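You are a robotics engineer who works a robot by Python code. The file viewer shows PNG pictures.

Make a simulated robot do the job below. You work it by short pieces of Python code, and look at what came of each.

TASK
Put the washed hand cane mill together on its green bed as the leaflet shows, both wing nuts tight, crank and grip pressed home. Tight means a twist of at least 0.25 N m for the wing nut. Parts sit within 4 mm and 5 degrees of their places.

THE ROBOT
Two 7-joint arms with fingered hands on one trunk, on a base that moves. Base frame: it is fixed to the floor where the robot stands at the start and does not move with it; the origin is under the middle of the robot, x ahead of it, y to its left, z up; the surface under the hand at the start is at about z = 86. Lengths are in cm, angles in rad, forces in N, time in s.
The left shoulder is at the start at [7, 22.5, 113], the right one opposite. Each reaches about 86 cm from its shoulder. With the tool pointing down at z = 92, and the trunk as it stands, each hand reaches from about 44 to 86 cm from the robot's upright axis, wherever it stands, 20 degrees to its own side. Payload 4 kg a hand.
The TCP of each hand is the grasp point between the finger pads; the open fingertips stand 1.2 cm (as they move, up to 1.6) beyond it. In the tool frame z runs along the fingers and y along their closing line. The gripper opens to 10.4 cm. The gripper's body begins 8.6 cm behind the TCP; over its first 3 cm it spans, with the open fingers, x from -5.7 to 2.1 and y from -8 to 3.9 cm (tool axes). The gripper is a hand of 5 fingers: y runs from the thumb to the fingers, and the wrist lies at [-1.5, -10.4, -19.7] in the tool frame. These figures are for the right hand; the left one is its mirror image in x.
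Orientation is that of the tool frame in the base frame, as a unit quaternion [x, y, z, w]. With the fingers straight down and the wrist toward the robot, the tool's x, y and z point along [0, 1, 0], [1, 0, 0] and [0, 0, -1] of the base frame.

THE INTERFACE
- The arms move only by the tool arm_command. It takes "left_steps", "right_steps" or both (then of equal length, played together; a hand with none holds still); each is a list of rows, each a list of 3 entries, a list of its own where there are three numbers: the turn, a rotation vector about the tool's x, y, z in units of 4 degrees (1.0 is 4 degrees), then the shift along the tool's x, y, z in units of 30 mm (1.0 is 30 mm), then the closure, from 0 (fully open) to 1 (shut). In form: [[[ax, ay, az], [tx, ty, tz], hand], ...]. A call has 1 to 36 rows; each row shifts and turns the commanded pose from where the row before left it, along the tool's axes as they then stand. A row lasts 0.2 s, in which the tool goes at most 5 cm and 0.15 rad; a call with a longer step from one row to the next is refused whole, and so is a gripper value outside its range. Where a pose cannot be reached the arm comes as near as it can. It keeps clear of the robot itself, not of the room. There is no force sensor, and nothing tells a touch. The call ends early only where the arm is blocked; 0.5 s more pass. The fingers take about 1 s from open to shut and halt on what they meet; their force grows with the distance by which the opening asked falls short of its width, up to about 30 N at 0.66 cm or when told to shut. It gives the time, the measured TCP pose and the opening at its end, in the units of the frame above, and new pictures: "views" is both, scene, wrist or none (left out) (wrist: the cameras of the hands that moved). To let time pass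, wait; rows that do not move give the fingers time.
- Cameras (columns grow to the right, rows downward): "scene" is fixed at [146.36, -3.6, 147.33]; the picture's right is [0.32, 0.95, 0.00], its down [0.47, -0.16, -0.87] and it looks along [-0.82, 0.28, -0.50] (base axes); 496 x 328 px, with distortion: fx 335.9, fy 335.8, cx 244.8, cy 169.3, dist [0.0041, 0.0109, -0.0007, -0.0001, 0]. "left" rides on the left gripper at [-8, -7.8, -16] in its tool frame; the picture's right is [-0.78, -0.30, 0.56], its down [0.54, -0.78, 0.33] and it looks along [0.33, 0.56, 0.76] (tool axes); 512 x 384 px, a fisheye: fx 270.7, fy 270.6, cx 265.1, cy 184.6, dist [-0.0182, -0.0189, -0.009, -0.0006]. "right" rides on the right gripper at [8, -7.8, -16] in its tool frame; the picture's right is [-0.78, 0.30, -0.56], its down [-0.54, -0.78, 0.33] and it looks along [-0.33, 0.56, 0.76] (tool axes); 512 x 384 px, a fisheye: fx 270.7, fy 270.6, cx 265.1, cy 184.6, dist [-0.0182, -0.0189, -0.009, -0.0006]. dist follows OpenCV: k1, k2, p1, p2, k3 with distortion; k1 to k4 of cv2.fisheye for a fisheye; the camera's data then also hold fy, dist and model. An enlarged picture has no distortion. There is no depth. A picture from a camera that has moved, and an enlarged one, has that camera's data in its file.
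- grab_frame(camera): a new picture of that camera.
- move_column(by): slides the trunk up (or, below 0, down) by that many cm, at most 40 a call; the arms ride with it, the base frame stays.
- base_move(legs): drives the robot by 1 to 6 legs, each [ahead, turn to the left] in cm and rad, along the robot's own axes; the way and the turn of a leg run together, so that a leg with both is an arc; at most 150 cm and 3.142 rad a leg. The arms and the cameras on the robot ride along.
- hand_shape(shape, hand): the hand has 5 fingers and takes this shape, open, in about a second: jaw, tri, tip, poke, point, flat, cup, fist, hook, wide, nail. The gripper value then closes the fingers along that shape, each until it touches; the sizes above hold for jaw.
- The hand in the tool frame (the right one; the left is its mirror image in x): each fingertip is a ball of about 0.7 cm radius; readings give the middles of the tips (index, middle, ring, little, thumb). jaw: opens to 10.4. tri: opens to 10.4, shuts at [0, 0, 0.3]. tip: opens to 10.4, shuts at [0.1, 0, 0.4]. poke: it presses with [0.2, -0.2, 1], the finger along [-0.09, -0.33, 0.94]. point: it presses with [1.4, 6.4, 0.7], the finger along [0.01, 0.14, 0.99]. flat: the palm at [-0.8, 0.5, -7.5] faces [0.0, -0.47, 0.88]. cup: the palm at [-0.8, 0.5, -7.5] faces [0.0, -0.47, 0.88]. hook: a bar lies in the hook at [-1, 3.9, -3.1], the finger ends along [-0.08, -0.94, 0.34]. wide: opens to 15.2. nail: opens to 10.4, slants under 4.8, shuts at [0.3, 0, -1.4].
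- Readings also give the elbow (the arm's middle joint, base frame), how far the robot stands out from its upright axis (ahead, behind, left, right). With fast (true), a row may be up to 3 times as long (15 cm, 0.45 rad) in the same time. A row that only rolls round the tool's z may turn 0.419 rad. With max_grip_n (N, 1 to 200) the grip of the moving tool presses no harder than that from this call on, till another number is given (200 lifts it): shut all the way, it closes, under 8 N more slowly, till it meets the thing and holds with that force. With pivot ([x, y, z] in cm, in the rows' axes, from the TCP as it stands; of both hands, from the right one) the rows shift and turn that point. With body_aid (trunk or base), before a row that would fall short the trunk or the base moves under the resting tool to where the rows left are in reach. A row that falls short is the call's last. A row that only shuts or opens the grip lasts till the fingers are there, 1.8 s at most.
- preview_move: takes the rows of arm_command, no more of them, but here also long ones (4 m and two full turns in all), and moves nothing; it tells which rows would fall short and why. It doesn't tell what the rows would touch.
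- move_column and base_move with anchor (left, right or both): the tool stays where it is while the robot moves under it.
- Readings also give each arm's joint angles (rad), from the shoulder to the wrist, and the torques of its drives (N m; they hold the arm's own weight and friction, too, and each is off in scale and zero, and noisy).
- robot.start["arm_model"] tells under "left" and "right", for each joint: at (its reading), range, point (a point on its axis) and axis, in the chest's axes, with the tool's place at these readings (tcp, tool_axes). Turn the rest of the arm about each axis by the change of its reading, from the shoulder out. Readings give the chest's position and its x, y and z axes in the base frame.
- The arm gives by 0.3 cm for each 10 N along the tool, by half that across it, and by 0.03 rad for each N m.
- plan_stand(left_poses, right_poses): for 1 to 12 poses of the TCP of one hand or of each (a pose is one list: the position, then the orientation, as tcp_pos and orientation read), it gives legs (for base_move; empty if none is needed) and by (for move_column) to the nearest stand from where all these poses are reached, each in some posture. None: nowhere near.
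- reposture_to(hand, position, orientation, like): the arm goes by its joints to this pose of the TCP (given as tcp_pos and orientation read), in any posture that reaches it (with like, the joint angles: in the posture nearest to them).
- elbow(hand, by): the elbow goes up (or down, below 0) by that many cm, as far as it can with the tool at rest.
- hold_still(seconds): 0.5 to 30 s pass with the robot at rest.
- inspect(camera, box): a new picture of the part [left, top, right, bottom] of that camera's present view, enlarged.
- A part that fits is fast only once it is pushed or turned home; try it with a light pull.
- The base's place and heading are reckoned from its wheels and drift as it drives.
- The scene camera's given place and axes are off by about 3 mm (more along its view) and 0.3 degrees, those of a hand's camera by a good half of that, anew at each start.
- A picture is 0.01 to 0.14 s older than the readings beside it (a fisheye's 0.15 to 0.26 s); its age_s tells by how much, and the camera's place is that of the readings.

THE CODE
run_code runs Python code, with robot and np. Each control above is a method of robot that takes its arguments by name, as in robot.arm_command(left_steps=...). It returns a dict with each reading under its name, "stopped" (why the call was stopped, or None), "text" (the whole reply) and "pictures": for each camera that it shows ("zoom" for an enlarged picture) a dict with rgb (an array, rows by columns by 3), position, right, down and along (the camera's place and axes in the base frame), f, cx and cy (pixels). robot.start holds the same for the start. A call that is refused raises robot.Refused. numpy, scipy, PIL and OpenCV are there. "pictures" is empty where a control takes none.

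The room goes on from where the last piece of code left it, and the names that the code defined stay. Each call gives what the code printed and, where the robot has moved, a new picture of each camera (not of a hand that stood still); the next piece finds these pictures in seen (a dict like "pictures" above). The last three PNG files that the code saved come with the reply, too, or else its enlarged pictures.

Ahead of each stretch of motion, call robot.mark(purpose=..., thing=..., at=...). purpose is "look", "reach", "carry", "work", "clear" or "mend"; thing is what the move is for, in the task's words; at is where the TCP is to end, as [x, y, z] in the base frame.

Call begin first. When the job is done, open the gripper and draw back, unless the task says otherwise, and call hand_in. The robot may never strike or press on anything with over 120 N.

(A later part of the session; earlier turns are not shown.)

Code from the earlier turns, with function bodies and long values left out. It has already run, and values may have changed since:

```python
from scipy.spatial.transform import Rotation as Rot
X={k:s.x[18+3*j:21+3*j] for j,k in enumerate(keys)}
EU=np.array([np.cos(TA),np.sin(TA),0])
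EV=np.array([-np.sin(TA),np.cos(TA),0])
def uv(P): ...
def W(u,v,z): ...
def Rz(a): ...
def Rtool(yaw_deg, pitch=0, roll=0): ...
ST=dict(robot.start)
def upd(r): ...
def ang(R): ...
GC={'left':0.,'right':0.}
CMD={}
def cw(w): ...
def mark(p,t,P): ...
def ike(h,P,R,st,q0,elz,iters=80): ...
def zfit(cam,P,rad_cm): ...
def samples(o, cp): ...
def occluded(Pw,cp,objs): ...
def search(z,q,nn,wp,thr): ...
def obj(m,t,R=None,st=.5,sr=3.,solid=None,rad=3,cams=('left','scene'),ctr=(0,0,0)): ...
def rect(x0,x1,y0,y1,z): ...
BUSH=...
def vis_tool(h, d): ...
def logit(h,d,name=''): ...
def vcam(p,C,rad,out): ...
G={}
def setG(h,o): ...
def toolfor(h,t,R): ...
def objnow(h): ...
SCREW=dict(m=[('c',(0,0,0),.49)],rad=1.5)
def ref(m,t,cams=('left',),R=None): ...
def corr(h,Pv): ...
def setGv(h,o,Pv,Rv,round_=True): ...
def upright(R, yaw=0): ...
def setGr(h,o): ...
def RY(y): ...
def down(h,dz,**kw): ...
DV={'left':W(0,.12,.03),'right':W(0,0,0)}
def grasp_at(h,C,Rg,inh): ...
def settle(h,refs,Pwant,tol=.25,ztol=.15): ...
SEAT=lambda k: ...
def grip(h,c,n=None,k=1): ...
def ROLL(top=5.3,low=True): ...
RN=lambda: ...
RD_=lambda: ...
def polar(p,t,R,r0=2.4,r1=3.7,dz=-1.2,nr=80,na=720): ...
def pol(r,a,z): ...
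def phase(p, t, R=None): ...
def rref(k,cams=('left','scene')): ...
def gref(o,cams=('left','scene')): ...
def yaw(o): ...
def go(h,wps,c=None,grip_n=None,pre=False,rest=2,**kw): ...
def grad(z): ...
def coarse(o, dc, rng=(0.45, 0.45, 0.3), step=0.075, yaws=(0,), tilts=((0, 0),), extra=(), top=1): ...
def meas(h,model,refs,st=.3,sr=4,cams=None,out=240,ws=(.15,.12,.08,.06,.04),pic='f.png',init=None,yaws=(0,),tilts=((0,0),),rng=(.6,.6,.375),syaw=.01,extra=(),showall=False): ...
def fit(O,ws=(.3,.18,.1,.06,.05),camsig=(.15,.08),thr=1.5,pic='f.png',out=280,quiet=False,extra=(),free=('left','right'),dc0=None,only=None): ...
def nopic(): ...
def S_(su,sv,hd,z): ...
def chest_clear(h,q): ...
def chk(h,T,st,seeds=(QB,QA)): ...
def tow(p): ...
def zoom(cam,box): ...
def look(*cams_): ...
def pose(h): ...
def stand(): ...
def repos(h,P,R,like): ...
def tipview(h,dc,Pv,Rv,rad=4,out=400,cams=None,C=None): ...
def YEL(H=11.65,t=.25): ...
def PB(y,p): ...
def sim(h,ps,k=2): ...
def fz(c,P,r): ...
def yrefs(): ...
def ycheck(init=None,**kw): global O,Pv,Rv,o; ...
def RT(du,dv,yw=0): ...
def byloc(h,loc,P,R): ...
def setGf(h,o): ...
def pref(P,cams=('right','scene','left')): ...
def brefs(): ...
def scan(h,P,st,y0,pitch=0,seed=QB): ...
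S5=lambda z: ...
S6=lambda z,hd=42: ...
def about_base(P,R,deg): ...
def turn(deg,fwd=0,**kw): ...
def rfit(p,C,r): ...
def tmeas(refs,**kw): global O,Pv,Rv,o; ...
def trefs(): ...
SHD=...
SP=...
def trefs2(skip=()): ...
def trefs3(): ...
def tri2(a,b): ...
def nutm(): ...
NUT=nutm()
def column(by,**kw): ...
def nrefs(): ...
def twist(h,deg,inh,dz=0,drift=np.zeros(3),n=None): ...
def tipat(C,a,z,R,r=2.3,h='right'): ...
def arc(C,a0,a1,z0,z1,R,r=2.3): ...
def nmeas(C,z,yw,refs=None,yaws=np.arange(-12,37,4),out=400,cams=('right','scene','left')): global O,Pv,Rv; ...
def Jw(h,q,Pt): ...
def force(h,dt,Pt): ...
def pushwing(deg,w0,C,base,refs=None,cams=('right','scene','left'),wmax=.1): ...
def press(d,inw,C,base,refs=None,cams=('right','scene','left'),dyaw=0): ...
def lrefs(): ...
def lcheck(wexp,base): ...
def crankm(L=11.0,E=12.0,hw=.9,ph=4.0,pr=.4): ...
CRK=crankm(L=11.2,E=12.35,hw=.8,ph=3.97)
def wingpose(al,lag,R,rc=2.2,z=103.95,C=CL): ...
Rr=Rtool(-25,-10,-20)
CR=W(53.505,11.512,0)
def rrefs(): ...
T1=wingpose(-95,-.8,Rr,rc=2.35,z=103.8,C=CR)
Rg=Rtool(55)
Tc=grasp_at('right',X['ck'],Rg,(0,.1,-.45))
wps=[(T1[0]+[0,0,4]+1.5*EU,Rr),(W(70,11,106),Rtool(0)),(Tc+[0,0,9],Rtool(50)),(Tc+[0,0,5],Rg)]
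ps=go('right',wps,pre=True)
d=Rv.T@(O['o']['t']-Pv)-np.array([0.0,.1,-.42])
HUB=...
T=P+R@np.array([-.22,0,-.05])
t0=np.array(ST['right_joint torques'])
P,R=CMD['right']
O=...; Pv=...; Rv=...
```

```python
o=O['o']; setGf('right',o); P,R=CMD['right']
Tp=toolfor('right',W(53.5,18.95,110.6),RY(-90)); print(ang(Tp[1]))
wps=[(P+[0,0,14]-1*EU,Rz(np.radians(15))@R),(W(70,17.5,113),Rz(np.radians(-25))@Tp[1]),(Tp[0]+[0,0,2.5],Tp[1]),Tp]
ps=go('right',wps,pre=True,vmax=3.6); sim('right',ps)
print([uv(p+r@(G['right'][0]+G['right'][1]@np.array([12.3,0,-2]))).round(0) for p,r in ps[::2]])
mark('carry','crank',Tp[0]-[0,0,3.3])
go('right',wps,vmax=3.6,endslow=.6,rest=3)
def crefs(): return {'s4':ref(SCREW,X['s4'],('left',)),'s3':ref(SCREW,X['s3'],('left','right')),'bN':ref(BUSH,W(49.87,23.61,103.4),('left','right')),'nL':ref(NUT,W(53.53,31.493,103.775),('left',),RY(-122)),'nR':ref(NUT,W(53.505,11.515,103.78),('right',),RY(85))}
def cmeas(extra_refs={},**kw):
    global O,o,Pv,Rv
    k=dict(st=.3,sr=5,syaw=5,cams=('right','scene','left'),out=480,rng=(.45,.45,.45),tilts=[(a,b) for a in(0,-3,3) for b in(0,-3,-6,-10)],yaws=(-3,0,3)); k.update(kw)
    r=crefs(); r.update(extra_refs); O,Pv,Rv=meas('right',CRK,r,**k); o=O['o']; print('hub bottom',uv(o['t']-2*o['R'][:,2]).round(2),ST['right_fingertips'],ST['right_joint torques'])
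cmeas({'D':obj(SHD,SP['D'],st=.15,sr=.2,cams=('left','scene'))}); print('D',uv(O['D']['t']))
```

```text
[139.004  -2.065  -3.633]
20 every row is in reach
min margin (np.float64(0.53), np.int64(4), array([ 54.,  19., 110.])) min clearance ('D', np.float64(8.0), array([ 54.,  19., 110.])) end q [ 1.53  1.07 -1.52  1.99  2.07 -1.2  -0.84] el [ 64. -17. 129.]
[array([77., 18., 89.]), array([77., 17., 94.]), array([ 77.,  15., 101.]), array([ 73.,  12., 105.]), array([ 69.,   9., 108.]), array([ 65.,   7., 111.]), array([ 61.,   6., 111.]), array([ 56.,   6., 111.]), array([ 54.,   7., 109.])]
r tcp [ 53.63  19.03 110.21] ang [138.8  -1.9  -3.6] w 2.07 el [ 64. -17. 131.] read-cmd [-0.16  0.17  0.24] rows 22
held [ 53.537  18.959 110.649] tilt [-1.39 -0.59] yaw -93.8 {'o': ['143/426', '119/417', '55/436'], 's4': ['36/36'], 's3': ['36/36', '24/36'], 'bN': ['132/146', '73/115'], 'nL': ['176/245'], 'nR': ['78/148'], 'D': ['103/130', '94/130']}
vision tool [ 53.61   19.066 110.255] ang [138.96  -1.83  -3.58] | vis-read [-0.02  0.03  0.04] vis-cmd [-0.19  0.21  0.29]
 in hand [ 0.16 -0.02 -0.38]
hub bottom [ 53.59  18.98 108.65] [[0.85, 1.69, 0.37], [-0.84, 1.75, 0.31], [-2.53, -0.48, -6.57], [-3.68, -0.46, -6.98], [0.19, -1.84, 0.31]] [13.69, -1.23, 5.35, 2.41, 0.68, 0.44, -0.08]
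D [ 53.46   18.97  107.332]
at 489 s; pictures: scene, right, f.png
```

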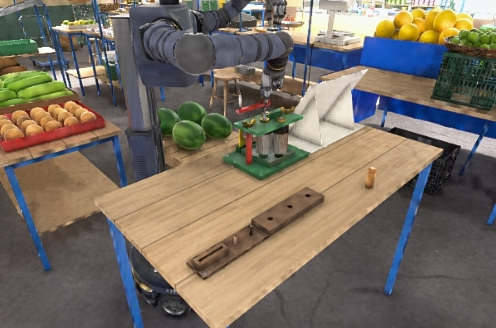

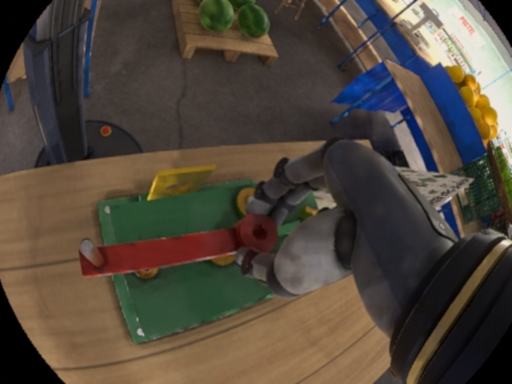

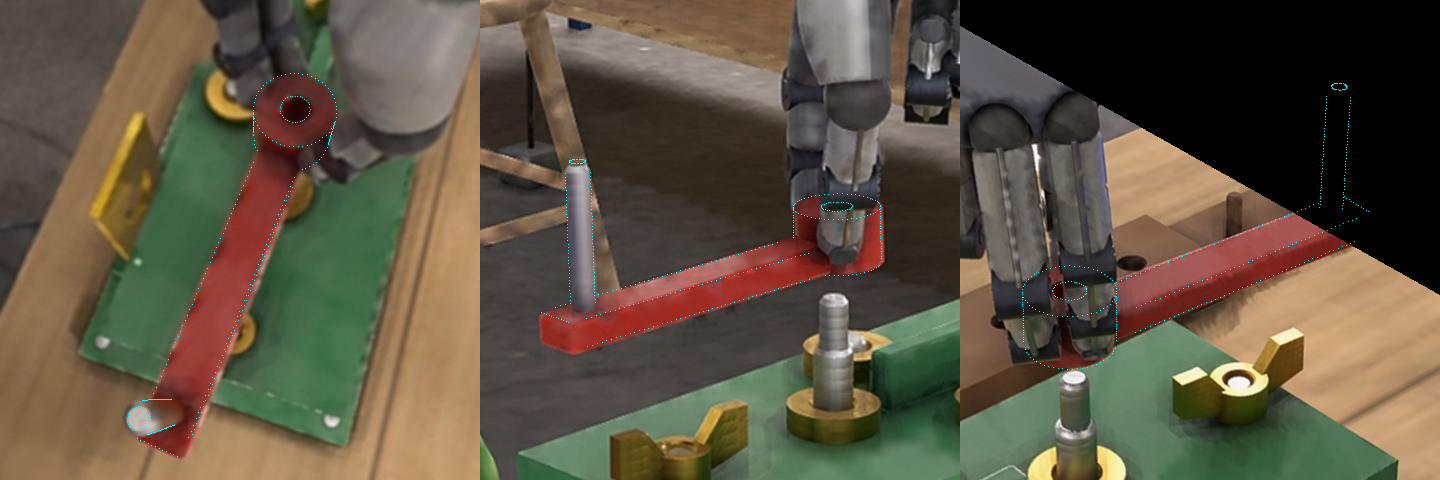

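```python
setGf('right',o)
T=toolfor('right',W(53.46,18.97,109.55),RY(-90))
go('right',[T],vmax=.6,rest=3)
cmeas(tilts=[(0,0)],yaws=(0,),rng=(.3,.3,.3),pic='g.png'); oC=o
O,Pv,Rv=meas('right',HUB,dict(crefs(),D=obj(SHD,W(53.46,18.97,107.3),st=.15,sr=.2,cams=('left','scene'))),init=(oC['t'],oC['R']),st=.2,sr=.2,cams=('right','scene','left'),out=400,rng=(.15,.15,.15)); print('D',uv(O['D']['t']))
```

```text
r tcp [ 53.64  19.06 108.98] ang [142.4  -3.1  -4.2] w 2.05 el [ 64. -16. 131.] read-cmd [-0.07  0.18  0.11] rows 7
held [ 53.546  19.08  109.459] tilt [-0.46  0.27] yaw -86.7 {'o': ['170/427', '146/416', '74/436'], 's4': ['36/36'], 's3': ['36/36', '19/36'], 'bN': ['132/146', '44/112'], 'nL': ['179/245'], 'nR': ['0/10']}
vision tool [ 53.555  19.066 109.098] ang [142.31  -2.89  -4.13] | vis-read [-0.08  0.    0.12] vis-cmd [-0.15  0.19  0.23]
 in hand [ 0.03  0.01 -0.36]
hub bottom [ 53.56  19.07 107.46] [[0.85, 1.69, 0.37], [-0.95, 1.77, 0.36], [-2.53, -0.48, -6.57], [-3.68, -0.46, -6.98], [0.08, -1.81, 0.19]] [13.71, -1.9, 5.17, 2.69, 0.71, 0.37, 0.0]
held [ 53.658  19.155 109.42 ] tilt [-0.61  0.86] yaw -86.7 {'o': ['114/191', '76/184', '40/196'], 's4': ['36/36'], 's3': ['36/36', '19/36'], 'bN': ['131/146', '48/113'], 'nL': ['179/245'], 'nR': ['2/12'], 'D': ['58/79', '55/89']}
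vision tool [ 53.615  19.135 109.003] ang [142.87  -3.29  -4.1 ] | vis-read [-0.02  0.07  0.02] vis-cmd [-0.09  0.25  0.14]
 in hand [-0.   -0.02 -0.42]
D [ 53.592  18.889 107.3  ]
at 491 s; pictures: scene, right, g.png, f.png
```

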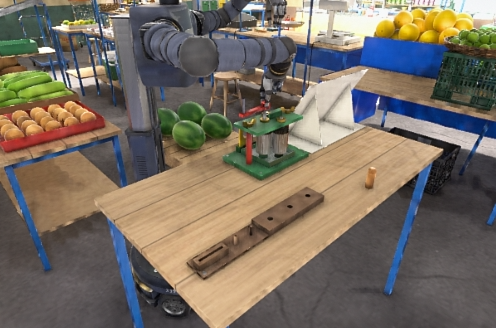

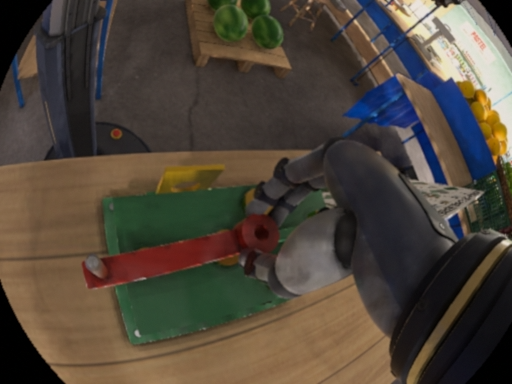

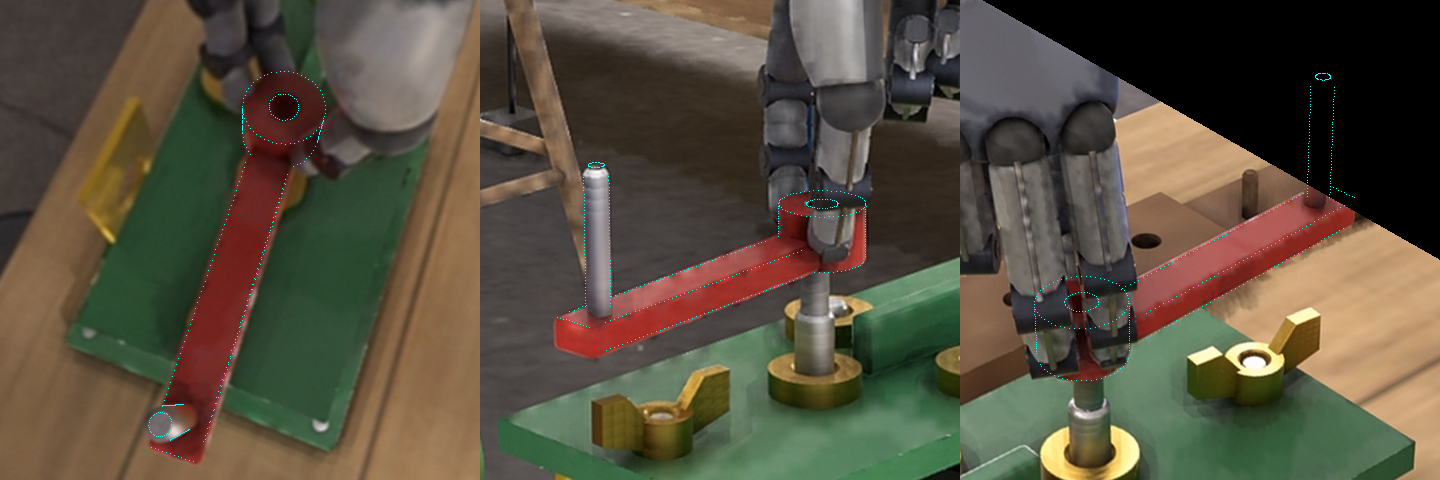

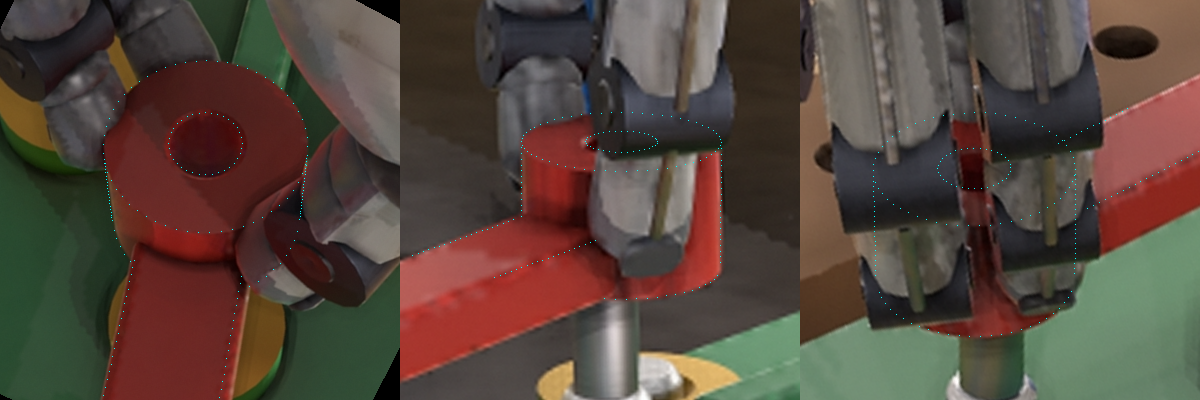

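```python
SHD2=dict(m=[('s',(0,0),.5,-1.9,-.8),('s',(0,0),.7,-3.7,-2.3),('c',(0,0,-2.2),.7,'near')],solid=SHD['solid'],rad=2.5,ctr=(0,0,-2.2))
def crefs(): return {'s4':ref(SCREW,X['s4'],('left',)),'s3':ref(SCREW,X['s3'],('left',)),'s2':ref(SCREW,X['s2'],('right',)),'bN':ref(BUSH,W(49.87,23.61,103.4),('left',)),'nL':ref(NUT,W(53.53,31.493,103.775),('left',),RY(-122)),'nR':ref(NUT,W(53.505,11.515,103.78),('left',),RY(85))}
for i in range(2):
    O,Pv,Rv=meas('right',HUB,dict(crefs(),D=obj(SHD2,W(53.46,18.97,107.3),st=(.1,.1,.02),sr=.1,cams=('left','scene'))),init=(oC['t'],oC['R']),st=.2,sr=.2,cams=('right','scene','left'),out=300,rng=(.15,.15,.15),showall=True); print('D',uv(O['D']['t']))
cmeas(tilts=[(0,0)],yaws=(-3,0,3),rng=(.15,.15,.15),pic='g.png',init=(oC['t'],oC['R']))
```

```text
held [ 53.669  19.175 109.428] tilt [-0.55  0.81] yaw -86.7 {'o': ['123/191', '75/184', '42/196'], 's4': ['36/36'], 's3': ['36/36'], 's2': ['23/36'], 'bN': ['132/146'], 'nL': ['180/245'], 'nR': ['161/241'], 'D': ['56/69', '49/74']}
vision tool [ 53.627  19.127 109.076] ang [143.04  -3.35  -4.42] | vis-read [-0.01  0.06  0.1 ] vis-cmd [-0.08  0.25  0.21]
 in hand [-0.03 -0.   -0.36]
D [ 53.706  18.803 107.321]
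held [ 53.666  19.182 109.427] tilt [-0.54  0.79] yaw -86.7 {'o': ['121/191', '71/184', '40/196'], 's4': ['36/36'], 's3': ['36/36'], 's2': ['23/36'], 'bN': ['132/146'], 'nL': ['173/245'], 'nR': ['159/241'], 'D': ['56/69', '50/74']}
vision tool [ 53.629  19.13  109.08 ] ang [143.01  -3.34  -4.41] | vis-read [-0.01  0.07  0.1 ] vis-cmd [-0.08  0.25  0.21]
 in hand [-0.03  0.   -0.35]
D [ 53.708  18.802 107.32 ]
held [ 53.641  19.104 109.443] tilt [-0.28  0.41] yaw -86.7 {'o': ['175/426', '135/417', '70/436'], 's4': ['36/36'], 's3': ['36/36'], 's2': ['23/36'], 'bN': ['131/146'], 'nL': ['175/245'], 'nR': ['161/241']}
vision tool [ 53.661  19.092 109.041] ang [142.23  -3.1   -3.97] | vis-read [0.02 0.03 0.06] vis-cmd [-0.05  0.21  0.18]
 in hand [ 0.04  0.02 -0.4 ]
hub bottom [ 53.65  19.09 107.44] [[0.85, 1.69, 0.37], [-0.95, 1.77, 0.36], [-2.53, -0.48, -6.57], [-3.68, -0.46, -6.98], [0.08, -1.81, 0.19]] [13.71, -1.9, 5.17, 2.69, 0.71, 0.37, 0.0]
at 491 s; pictures: f.png, g.png
```

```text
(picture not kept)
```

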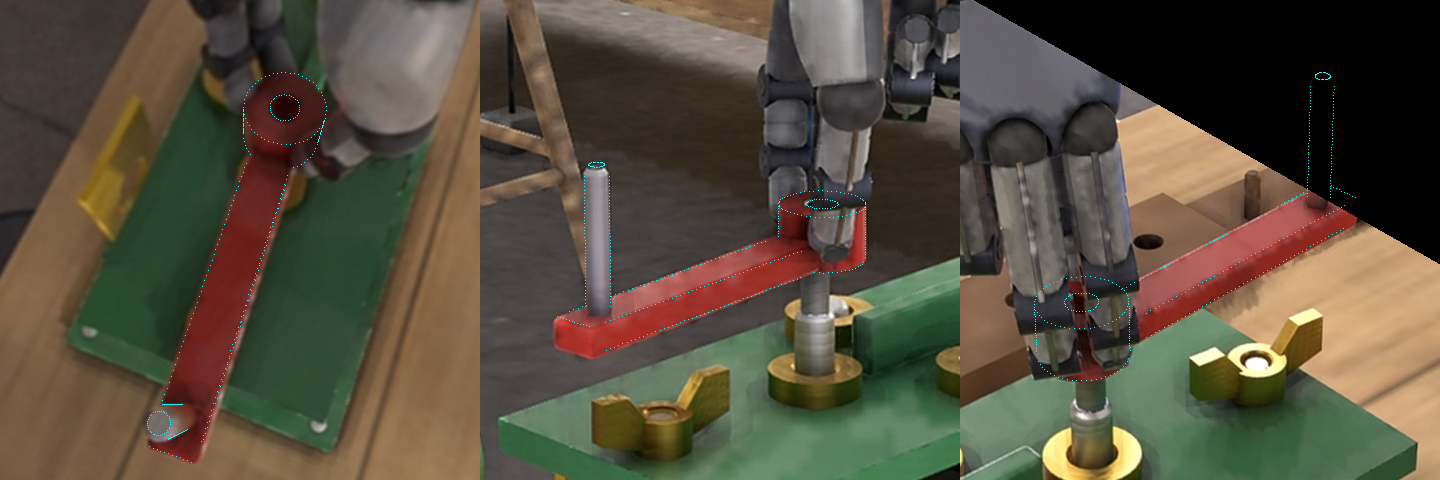

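```python
P,R=CMD['right']
go('right',[(P-.25*EU-.19*EV,Rz(np.radians(-2))@R)],vmax=.4,rest=3)
cmeas(tilts=[(0,0)],yaws=(-3,0,3),rng=(.15,.15,.15),pic='g.png',init=(o['t']-.2*EU-.16*EV,RY(-88.7))); oC=o
O,Pv,Rv=meas('right',HUB,crefs(),init=(oC['t'],oC['R']),st=.2,sr=.1,cams=('right','scene','left'),out=400,rng=(.15,.15,.15))
```

```text
r tcp [ 53.37  18.89 108.95] ang [140.6  -3.1  -3.8] w 1.99 el [ 64. -17. 130.] read-cmd [-0.09  0.2   0.08] rows 6
held [ 53.339  18.82  109.486] tilt [0.05 0.24] yaw -88.4 {'o': ['183/426', '99/416', '89/436'], 's4': ['36/36'], 's3': ['36/36'], 's2': ['23/36'], 'bN': ['131/146'], 'nL': ['182/245'], 'nR': ['164/241']}
vision tool [ 53.306  18.781 109.094] ang [140.67  -2.88  -3.39] | vis-read [-0.06 -0.11  0.14] vis-cmd [-0.15  0.09  0.23]
 in hand [-0.02 -0.   -0.39]
hub bottom [ 53.34  18.81 107.49] [[0.77, 1.62, 0.42], [-0.99, 1.7, 0.42], [-2.53, -0.48, -6.57], [-3.68, -0.46, -6.98], [0.1, -1.82, 0.28]] [13.23, -1.85, 5.1, 2.39, 0.73, 0.39, -0.05]
held [ 53.403  18.988 109.451] tilt [0.07 0.4 ] yaw -88.4 {'o': ['129/191', '70/184', '41/195'], 's4': ['36/36'], 's3': ['36/36'], 's2': ['23/36'], 'bN': ['132/146'], 'nL': ['180/245'], 'nR': ['162/241']}
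vision tool [ 53.328  18.885 109.195] ang [141.35  -3.25  -3.97] | vis-read [-0.04 -0.    0.24] vis-cmd [-0.13  0.19  0.33]
 in hand [-0.1   0.01 -0.27]
at 492 s; pictures: scene, g.png, f.png
```

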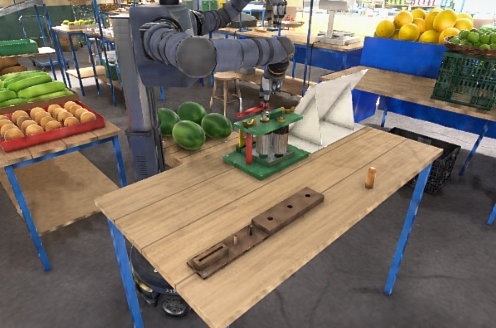

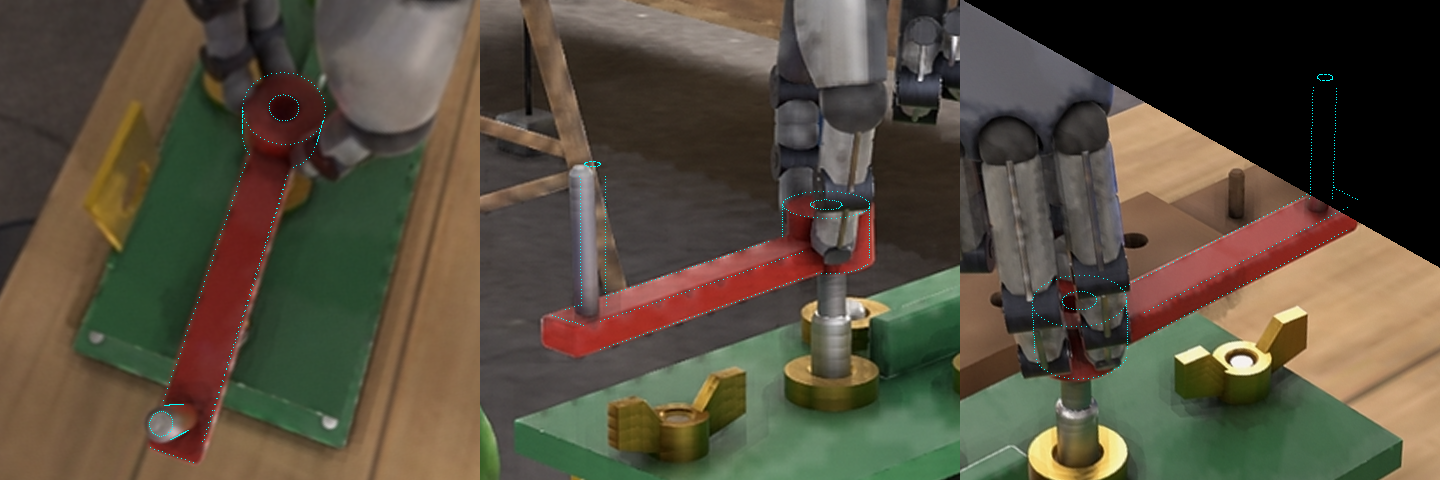

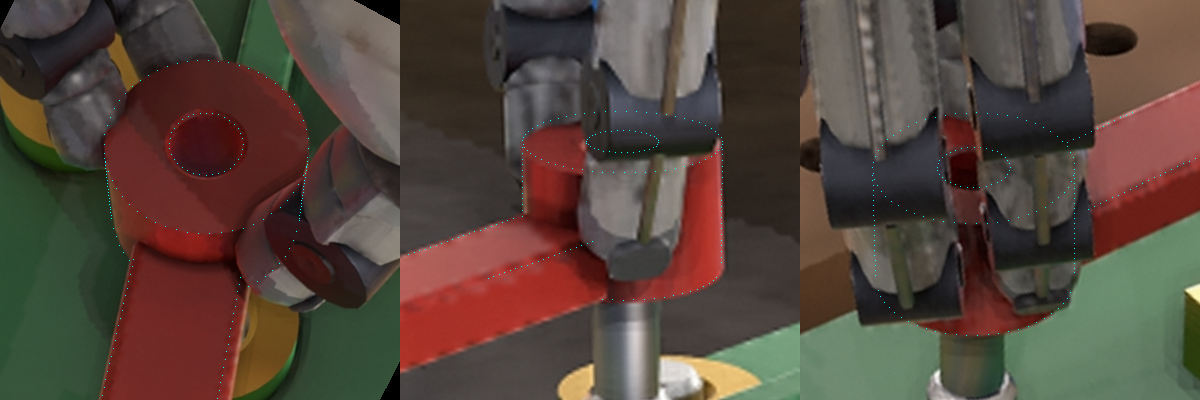

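```python
P,R=CMD['right']; b0=np.array(ST['right_joint torques'])
mark('work','crank',P-[0,0,2.3])
go('right',[(P+.05*EU+.02*EV-[0,0,.2],R),(P+.05*EU+.02*EV-[0,0,1.2],R)],vmax=.3,rest=3,rc=.1)
def fz(b,Pt):
    F,res=force('right',np.array(ST['right_joint torques'])-b,Pt); print('force u,v,z',np.array([F@EU,F@EV,F[2]]).round(1),'res',res.round(2))
fz(b0,CMD['right'][0])
cmeas(tilts=[(0,0),(0,-2),(0,2),(2,0),(-2,0)],yaws=(-4,-2,0,2),rng=(.15,.15,.75),init=(W(53.46,18.97,108.7),RY(-90)))
```

```text
r tcp [ 53.4   18.94 107.72] ang [140.6  -3.1  -3.9] w 1.99 el [ 64. -17. 130.] read-cmd [-0.1   0.23  0.05] rows 9
force u,v,z [-0.1 -0.1  0.5] res [ 0.27  0.63 -0.08  0.36 -0.09  0.11 -0.04]
held [ 53.515  18.98  108.201] tilt [-2.66 -0.18] yaw -89.3 {'o': ['110/425', '132/417', '99/436'], 's4': ['36/36'], 's3': ['36/36'], 's2': ['21/36'], 'bN': ['132/146'], 'nL': ['175/245'], 'nR': ['160/241']}
vision tool [ 53.518  18.923 107.67 ] ang [140.36  -2.98  -3.7 ] | vis-read [ 0.11 -0.01 -0.05] vis-cmd [0.01 0.21 0.  ]
 in hand [ 0.    0.04 -0.53]
hub bottom [ 53.61  18.99 106.2 ] [[0.77, 1.62, 0.42], [-0.96, 1.77, 0.36], [-2.53, -0.48, -6.57], [-3.68, -0.46, -6.98], [0.01, -1.88, 0.32]] [13.64, -1.21, 5.15, 2.79, 0.7, 0.49, -0.08]
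at 494 s; pictures: scene, right, f.png
```

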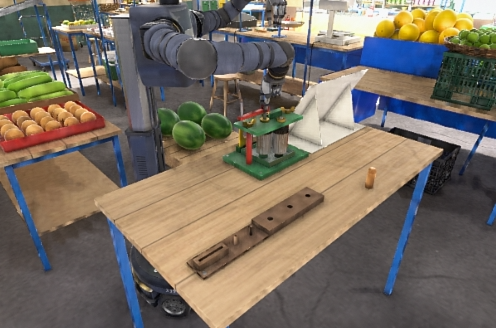

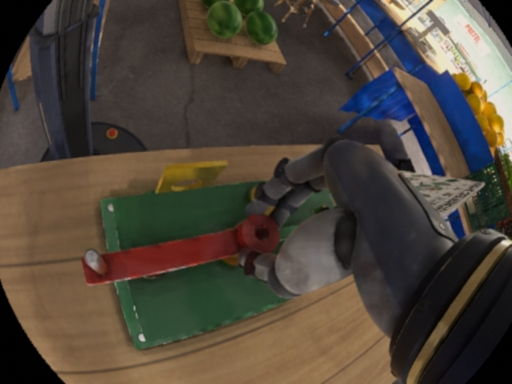

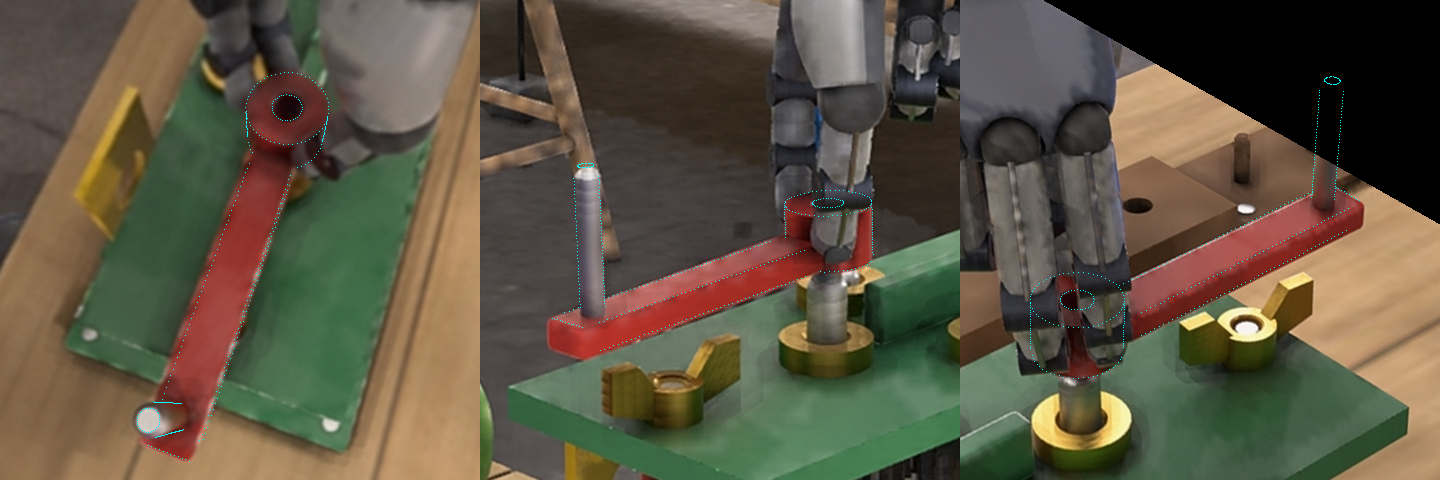

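```python
P,R=CMD['right']; b0=np.array(ST['right_joint torques'])
Rn=Rot.from_rotvec(np.radians(2)*EV).as_matrix()@R
go('right',[(P+.05*EU-[0,0,.25],Rn),(P+.05*EU-[0,0,1.15],Rn)],vmax=.3,rest=3,rc=.1)
fz(b0,CMD['right'][0])
cmeas(tilts=[(0,0),(0,-2),(0,2),(2,0),(-2,0)],yaws=(-4,-2,0,2),rng=(.15,.15,.6),init=(W(53.5,18.97,107.6),RY(-90)))
```

```text
r tcp [ 53.33  18.86 106.96] ang [140.8  -5.2  -4.2] w 2.0 el [ 64. -16. 130.] read-cmd [-0.23  0.15  0.44] rows 9
force u,v,z [-0.6  0.8 -7.8] res [ 0.39 -0.28 -0.12  0.07 -0.08 -0.02  0.01]
held [ 53.513  19.04  107.551] tilt [1.02 0.47] yaw -89.0 {'o': ['149/425', '125/416', '104/435'], 's4': ['36/36'], 's3': ['36/36'], 's2': ['22/36'], 'bN': ['130/146'], 'nL': ['176/244'], 'nR': ['143/226']}
vision tool [ 53.519  19.005 107.001] ang [140.45  -5.15  -4.03] | vis-read [0.19 0.14 0.04] vis-cmd [-0.04  0.29  0.49]
 in hand [ 0.04  0.04 -0.55]
hub bottom [ 53.48  19.02 105.55] [[0.77, 1.62, 0.42], [-0.96, 1.77, 0.36], [-2.53, -0.48, -6.57], [-3.68, -0.46, -6.98], [-0.14, -1.82, 0.2]] [11.42, -1.83, 2.68, 2.84, -0.08, 0.4, -0.17]
at 496 s; pictures: scene, right, f.png
```

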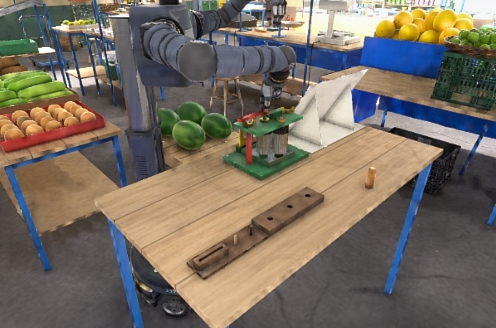

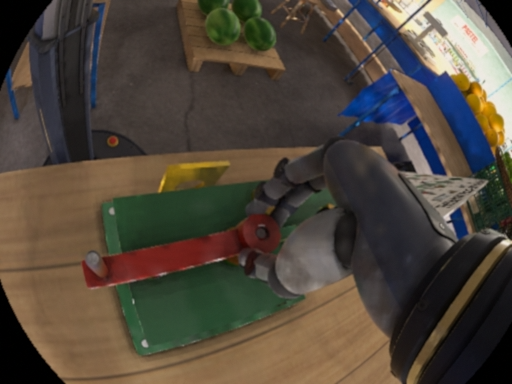

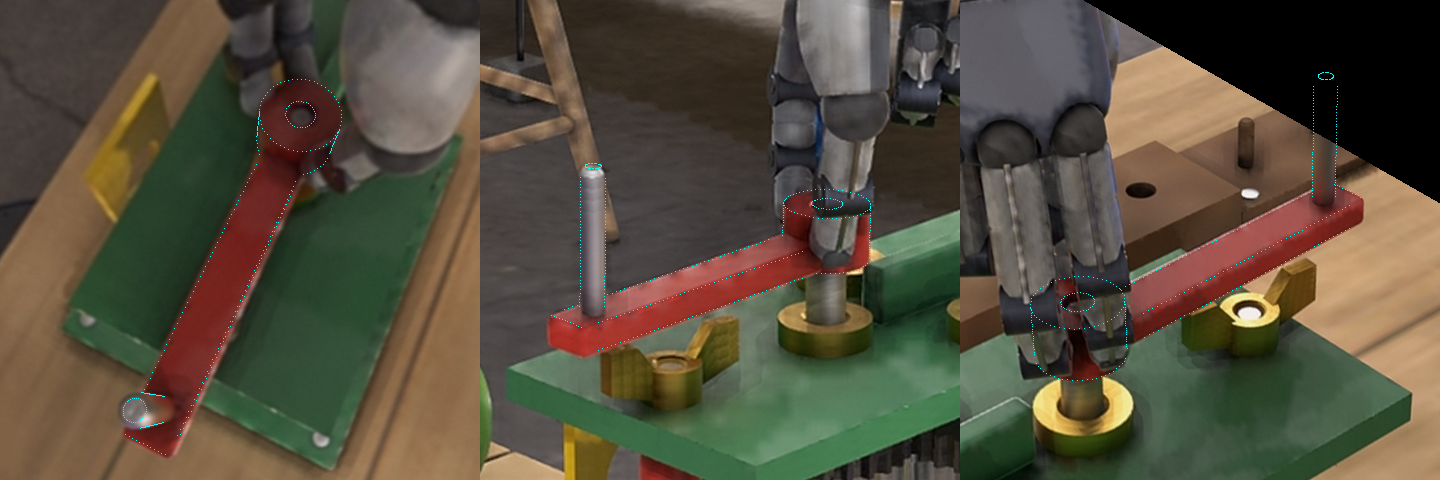

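```python
P,R=CMD['right']
go('right',[(P-[0,0,.7],R)],vmax=.3,rest=2,grip_n=30)
fz(b0,CMD['right'][0])
cmeas(tilts=[(0,0)],yaws=(-2,0,2),rng=(.15,.15,.3),init=(W(53.5,18.98,107.4),RY(-89.5)))
```

```text
r tcp [ 53.37  18.82 106.83] ang [140.8  -5.2  -3.9] w 2.07 el [ 64. -17. 129.] read-cmd [-0.19  0.11  1.01] rows 7
force u,v,z [ -0.7   1.7 -18. ] res [-0.6   0.14  0.19 -0.2   0.13 -0.01 -0.  ]
held [ 53.606  18.977 107.527] tilt [2.14 0.32] yaw -89.2 {'o': ['86/427', '131/416', '107/435'], 's4': ['36/36'], 's3': ['36/36'], 's2': ['22/36'], 'bN': ['127/146'], 'nL': ['174/244'], 'nR': ['151/227']}
vision tool [ 53.449  19.059 106.571] ang [140.19  -4.93  -4.24] | vis-read [ 0.08  0.24 -0.26] vis-cmd [-0.11  0.35  0.75]
 in hand [ 0.07 -0.15 -0.96]
hub bottom [ 53.53  18.97 105.53] [[0.88, 1.59, 0.24], [-1.06, 1.71, 0.3], [-2.53, -0.48, -6.57], [-3.68, -0.46, -6.98], [-0.02, -1.78, 0.21]] [7.13, -1.62, -0.04, 2.27, -0.9, 0.29, -0.34]
at 497 s; pictures: scene, f.png
```

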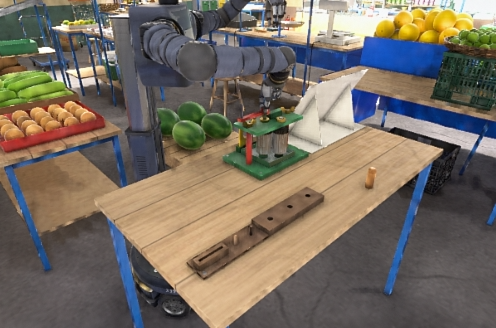

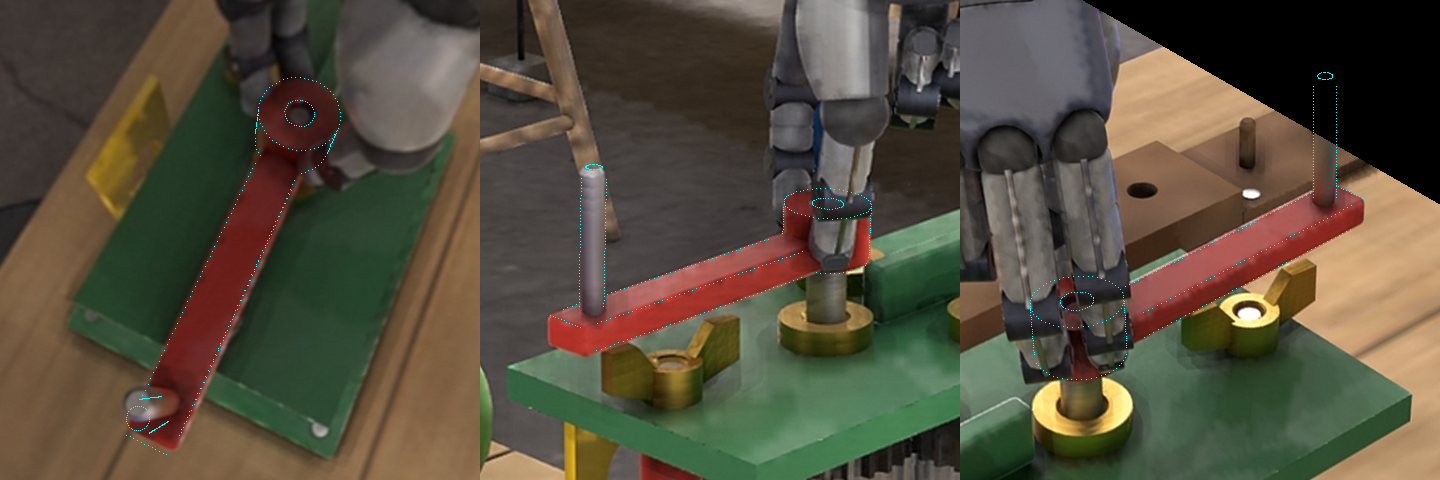

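```python
P,R=CMD['right']
try: go('right',[(P-[0,0,.7],R)],vmax=.3,rest=2,grip_n=40)
except RuntimeError as e: print(str(e)[:150]); CMD['right']=(P-[0,0,.7],R)
fz(b0,CMD['right'][0])
O,Pv,Rv=meas('right',HUB,crefs(),init=(W(53.52,18.97,107.4),RY(-89.3)),st=.2,sr=.5,cams=('right','scene','left'),out=400,rng=(.15,.15,.3)); print(ST['right_fingertips'])
```

```text
r tcp [ 53.44  18.89 106.41] ang [140.6  -5.4  -3.6] w 2.1 el [ 64. -16. 129.] read-cmd [-0.12  0.18  1.29] rows 7
force u,v,z [ -1.8   1.2 -23.5] res [-0.2   0.42  0.11  0.14 -0.04  0.07  0.  ]
held [ 53.445  19.    107.481] tilt [ 0.55 -0.44] yaw -89.3 {'o': ['131/190', '59/184', '40/195'], 's4': ['36/36'], 's3': ['36/36'], 's2': ['23/36'], 'bN': ['129/146'], 'nL': ['175/244'], 'nR': ['144/207']}
vision tool [ 53.397  18.933 106.62 ] ang [141.16  -5.23  -3.73] | vis-read [-0.04  0.04  0.21] vis-cmd [-0.16  0.22  1.5 ]
 in hand [ 0.01  0.03 -0.86]
[[0.88, 1.59, 0.24], [-1.06, 1.71, 0.3], [-2.53, -0.48, -6.57], [-3.68, -0.46, -6.98], [-0.02, -1.78, 0.21]]
at 499 s; pictures: scene, right, f.png
```

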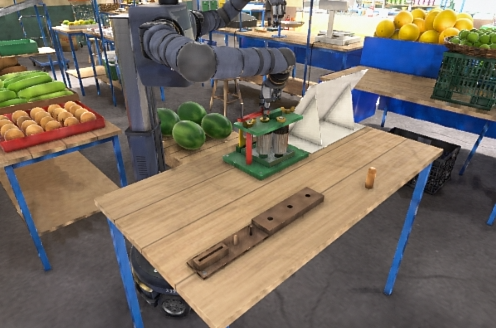

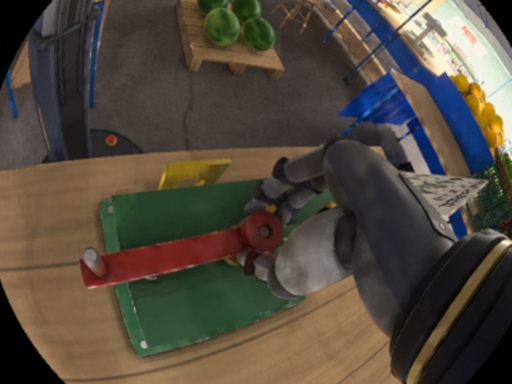

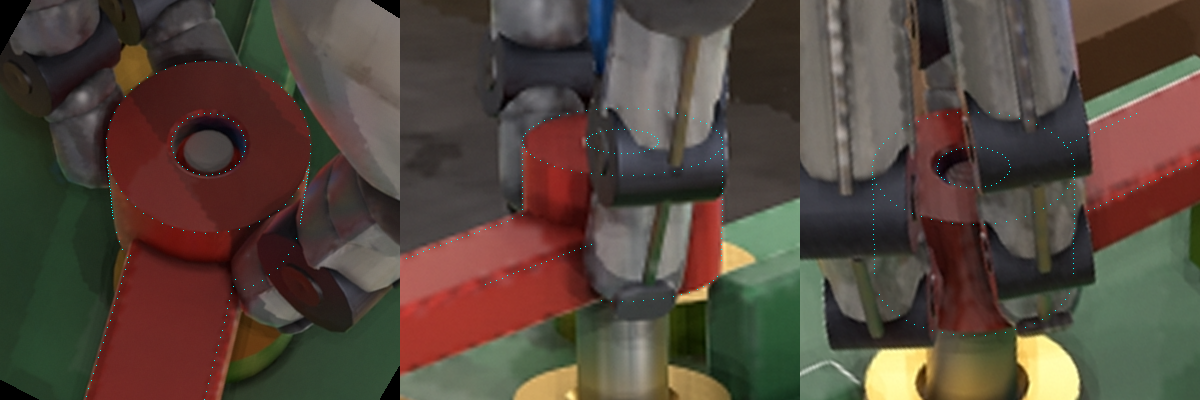

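```python
P,R=CMD['right']
mark('work','crank',W(53.47,18.98,108.4))
go('right',[(P+[0,0,1.2],R)],vmax=.8,rest=0)
grip('right',cw(4.2),200,k=1)
DV['right']=W(-.12,.18,.25)-W(0,0,0); Rp=Rtool(141)
T=grasp_at('right',W(53.47,18.98,107.5),Rp,(0,.2,1.75))
P,R=CMD['right']
go('right',[(P+[0,0,1.6],R),(T,Rp)],vmax=1.2,rest=0,rc=.6)
cmeas(tilts=[(0,0)],yaws=(-2,0,2),rng=(.15,.15,.3),init=(W(53.47,18.98,107.45),RY(-89.3)),pic='g.png'); oC=o
O,Pv,Rv=meas('right',HUB,crefs(),init=(oC['t'],oC['R']),st=.2,sr=.5,cams=('right','scene','left'),out=400,rng=(.15,.15,.15))
```

```text
r tcp [ 53.49  18.89 106.52] ang [140.6  -5.3  -4.3] w 2.02 el [ 64. -16. 130.] read-cmd [-0.07  0.18  0.2 ] rows 4
r grip w 4.37 tips [[0.94, 2.84, 0.48], [-0.97, 2.81, 0.21], [-0.01, -2.89, 0.17]] read-cmd [-0.06  0.08  0.11]
r tcp [ 53.66  18.7  109.06] ang [140.7   0.   -0.1] w 4.42 el [ 63. -18. 131.] read-cmd [-0.09  0.03  0.06] rows 5
held [ 53.554  18.978 107.503] tilt [0.59 0.43] yaw -89.0 {'o': ['129/380', '176/416', '122/436'], 's4': ['36/36'], 's3': ['36/36'], 's2': ['36/36'], 'bN': ['128/146'], 'nL': ['175/244'], 'nR': ['136/226']}
vision tool [ 53.595  18.756 108.981] ang [140.63  -0.31  -0.37] | vis-read [-0.07  0.05 -0.08] vis-cmd [-0.15  0.08 -0.02]
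 in hand [-0.16  0.17  1.48]
hub bottom [ 53.53  18.96 105.5 ] [[0.94, 2.84, 0.48], [-0.97, 2.81, 0.21], [-2.58, -0.74, -5.47], [-3.68, -0.79, -6.19], [-0.01, -2.89, 0.17]] [12.83, -1.88, 4.9, 2.47, 0.62, 0.38, -0.13]
held [ 53.534  18.992 107.501] tilt [0.48 0.9 ] yaw -89.0 {'o': ['155/192', '102/184', '64/195'], 's4': ['36/36'], 's3': ['36/36'], 's2': ['36/36'], 'bN': ['127/146'], 'nL': ['173/244'], 'nR': ['136/226']}
vision tool [ 53.591  18.785 108.982] ang [141.19  -0.56  -0.68] | vis-read [-0.07  0.08 -0.08] vis-cmd [-0.15  0.11 -0.02]
 in hand [-0.15  0.17  1.48]
at 503 s; pictures: scene, right, g.png, f.png
```

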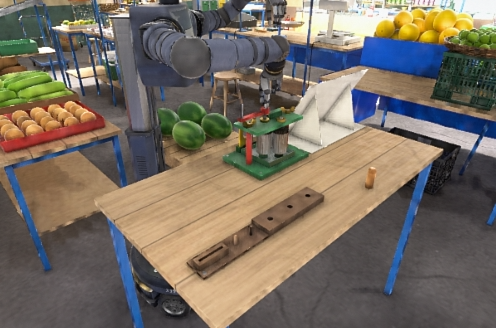

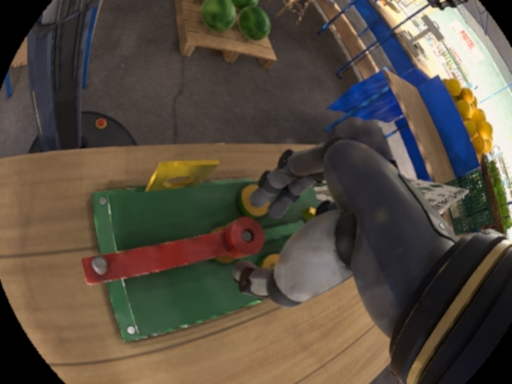

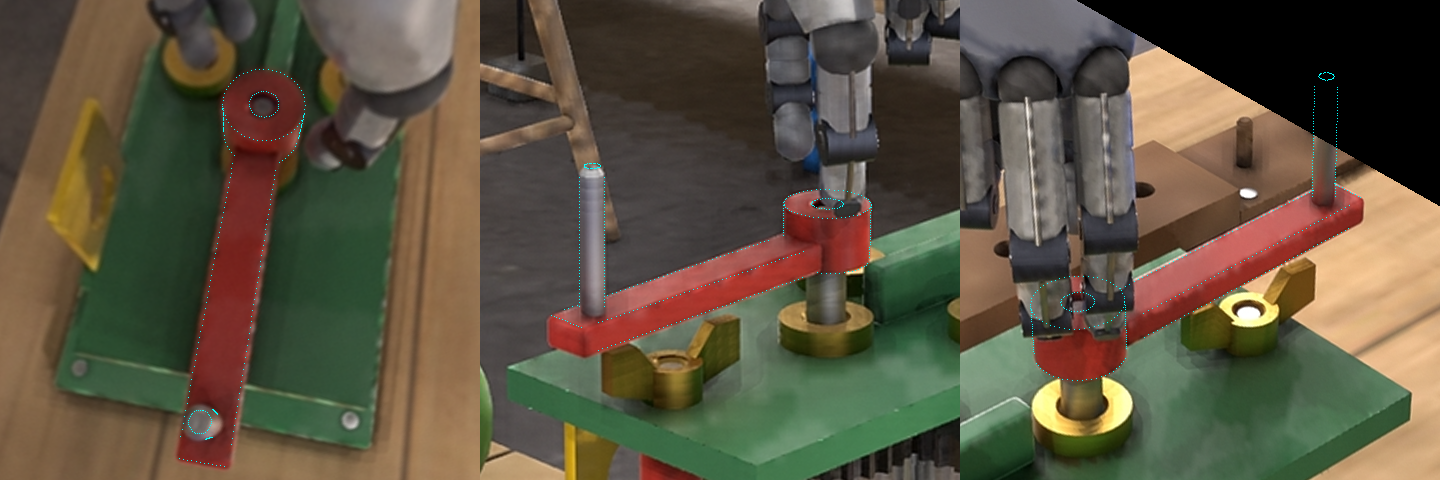

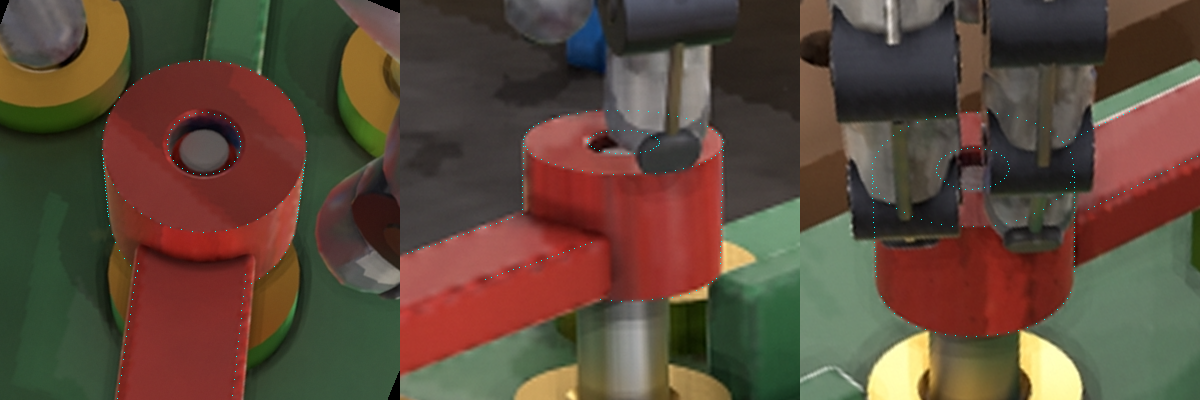

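```python
P,R=CMD['right']; P=P+R@np.array([-.15,0,0])
go('right',[(P,R)],c=cw(3),rest=0)
grip('right',1,200,k=1); b0=np.array(ST['right_joint torques'])
def push(T,**kw):
    try: go('right',[T],**kw)
    except RuntimeError as e:
        print(str(e)[:200])
        if 'preview' not in str(e) and not ST['stopped']: CMD['right']=T
push((P-[0,0,.35+1.9],R),vmax=.45)
fz(b0,CMD['right'][0]); print(ST['right_fingertips'])
O,Pv,Rv=meas('right',HUB,crefs(),init=(W(53.52,18.98,107.4),RY(-89)),st=.2,sr=.5,cams=('right','scene','left'),out=400,rng=(.075,.075,.3))
```

```text
r tcp [ 53.71  18.86 109.19] ang [140.8   0.3   0.3] w 3.45 el [ 64. -18. 131.] read-cmd [-0.13  0.07  0.19] rows 1
r grip w 0.0 tips [[0.86, 0.14, 0.31], [-0.93, 0.25, 0.27], [-0.01, -0.36, 0.19]] read-cmd [-0.13  0.09  0.18]
r tcp [ 53.36  19.03 108.23] ang [140.7   0.1   0.7] w 0.0 el [ 64. -18. 130.] read-cmd [-0.48  0.23  1.48] rows 10
short: clock: 507.1
left_tcp_pos: [-5.49, 60.51, 129.1]
left_orientation: [0.664, 0.748, 0.003, 0.002]
left_grip_width: 3.82
left_shape: tri
left_fingertips: [[-0.86, 2.69, 0.39], [0.81, 2.73, 0.4], [
force u,v,z [  2.7   1.2 -28.4] res [ 0.48 -0.18  0.01  0.41 -0.18 -0.08 -0.09]
[[0.8, -0.37, 0.24], [-0.96, -0.01, 0.23], [-2.46, -0.38, -6.47], [-3.7, -0.54, -7.08], [-0.09, 0.01, 0.12]]
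held [ 53.541  18.989 107.513] tilt [0.39 0.89] yaw -89.0 {'o': ['124/192', '89/184', '96/195'], 's4': ['34/36'], 's3': ['36/36'], 's2': ['36/36'], 'bN': ['126/146'], 'nL': ['171/244'], 'nR': ['143/227']}
vision tool [ 53.318  19.097 108.268] ang [141.34  -0.11   0.58] | vis-read [-0.04  0.07  0.04] vis-cmd [-0.52  0.31  1.52]
 in hand [-0.05 -0.25  0.75]
at 507 s; pictures: scene, right, f.png
```

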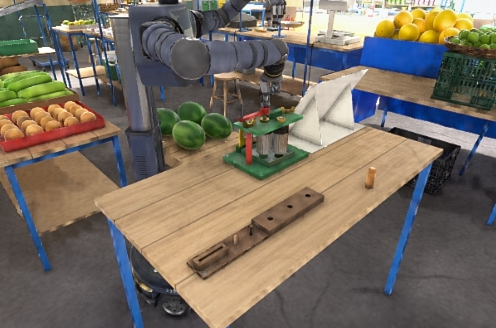

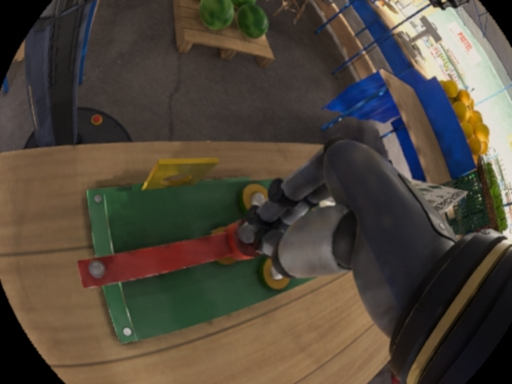

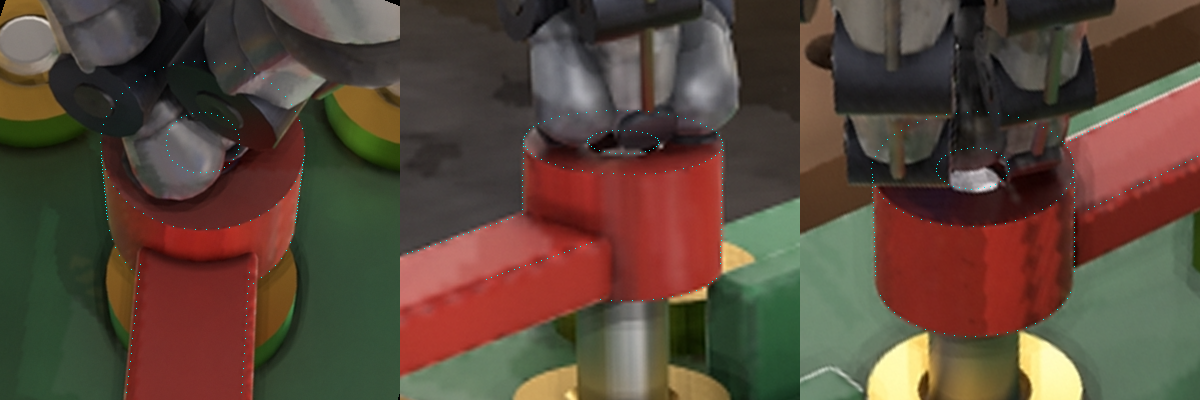

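```python
P,R=CMD['right']
push((P-[0,0,1.0]+.3*EU-.18*EV,R),vmax=.45)
fz(b0,CMD['right'][0]); print(ST['right_fingertips'],ST['stopped'])
O,Pv,Rv=meas('right',HUB,crefs(),init=(W(53.52,18.98,107.4),RY(-89)),st=.2,sr=.5,cams=('right','scene','left'),out=400,rng=(.075,.075,.3))
```

```text
r tcp [ 53.42  19.03 108.22] ang [140.4   0.4   1. ] w 0.0 el [ 64. -18. 130.] read-cmd [-0.72  0.42  2.47] rows 7
short: clock: 508.6
left_tcp_pos: [-5.71, 60.33, 129.14]
left_orientation: [0.664, 0.748, 0.004, 0.002]
left_grip_width: 3.82
left_shape: tri
left_fingertips: [[-0.86, 2.69, 0.39], [0.81, 2.73, 0.4], 
force u,v,z [  5.    0.9 -46.9] res [ 0.51 -0.44  0.1   0.54 -0.28 -0.15 -0.09]
[[0.8, -0.37, 0.24], [-0.92, -0.03, 0.13], [-2.46, -0.38, -6.47], [-3.7, -0.54, -7.08], [-0.09, 0.01, 0.12]] None
held [ 53.663  18.957 107.511] tilt [0.76 0.77] yaw -89.0 {'o': ['125/192', '89/184', '97/196'], 's4': ['36/36'], 's3': ['36/36'], 's2': ['36/36'], 'bN': ['126/146'], 'nL': ['176/244'], 'nR': ['145/231']}
vision tool [ 53.516  19.095 108.199] ang [140.92   0.21   0.8 ] | vis-read [ 0.09  0.07 -0.02] vis-cmd [-0.62  0.48  2.45]
 in hand [ 0.02 -0.2   0.69]
at 509 s; pictures: scene, f.png
```

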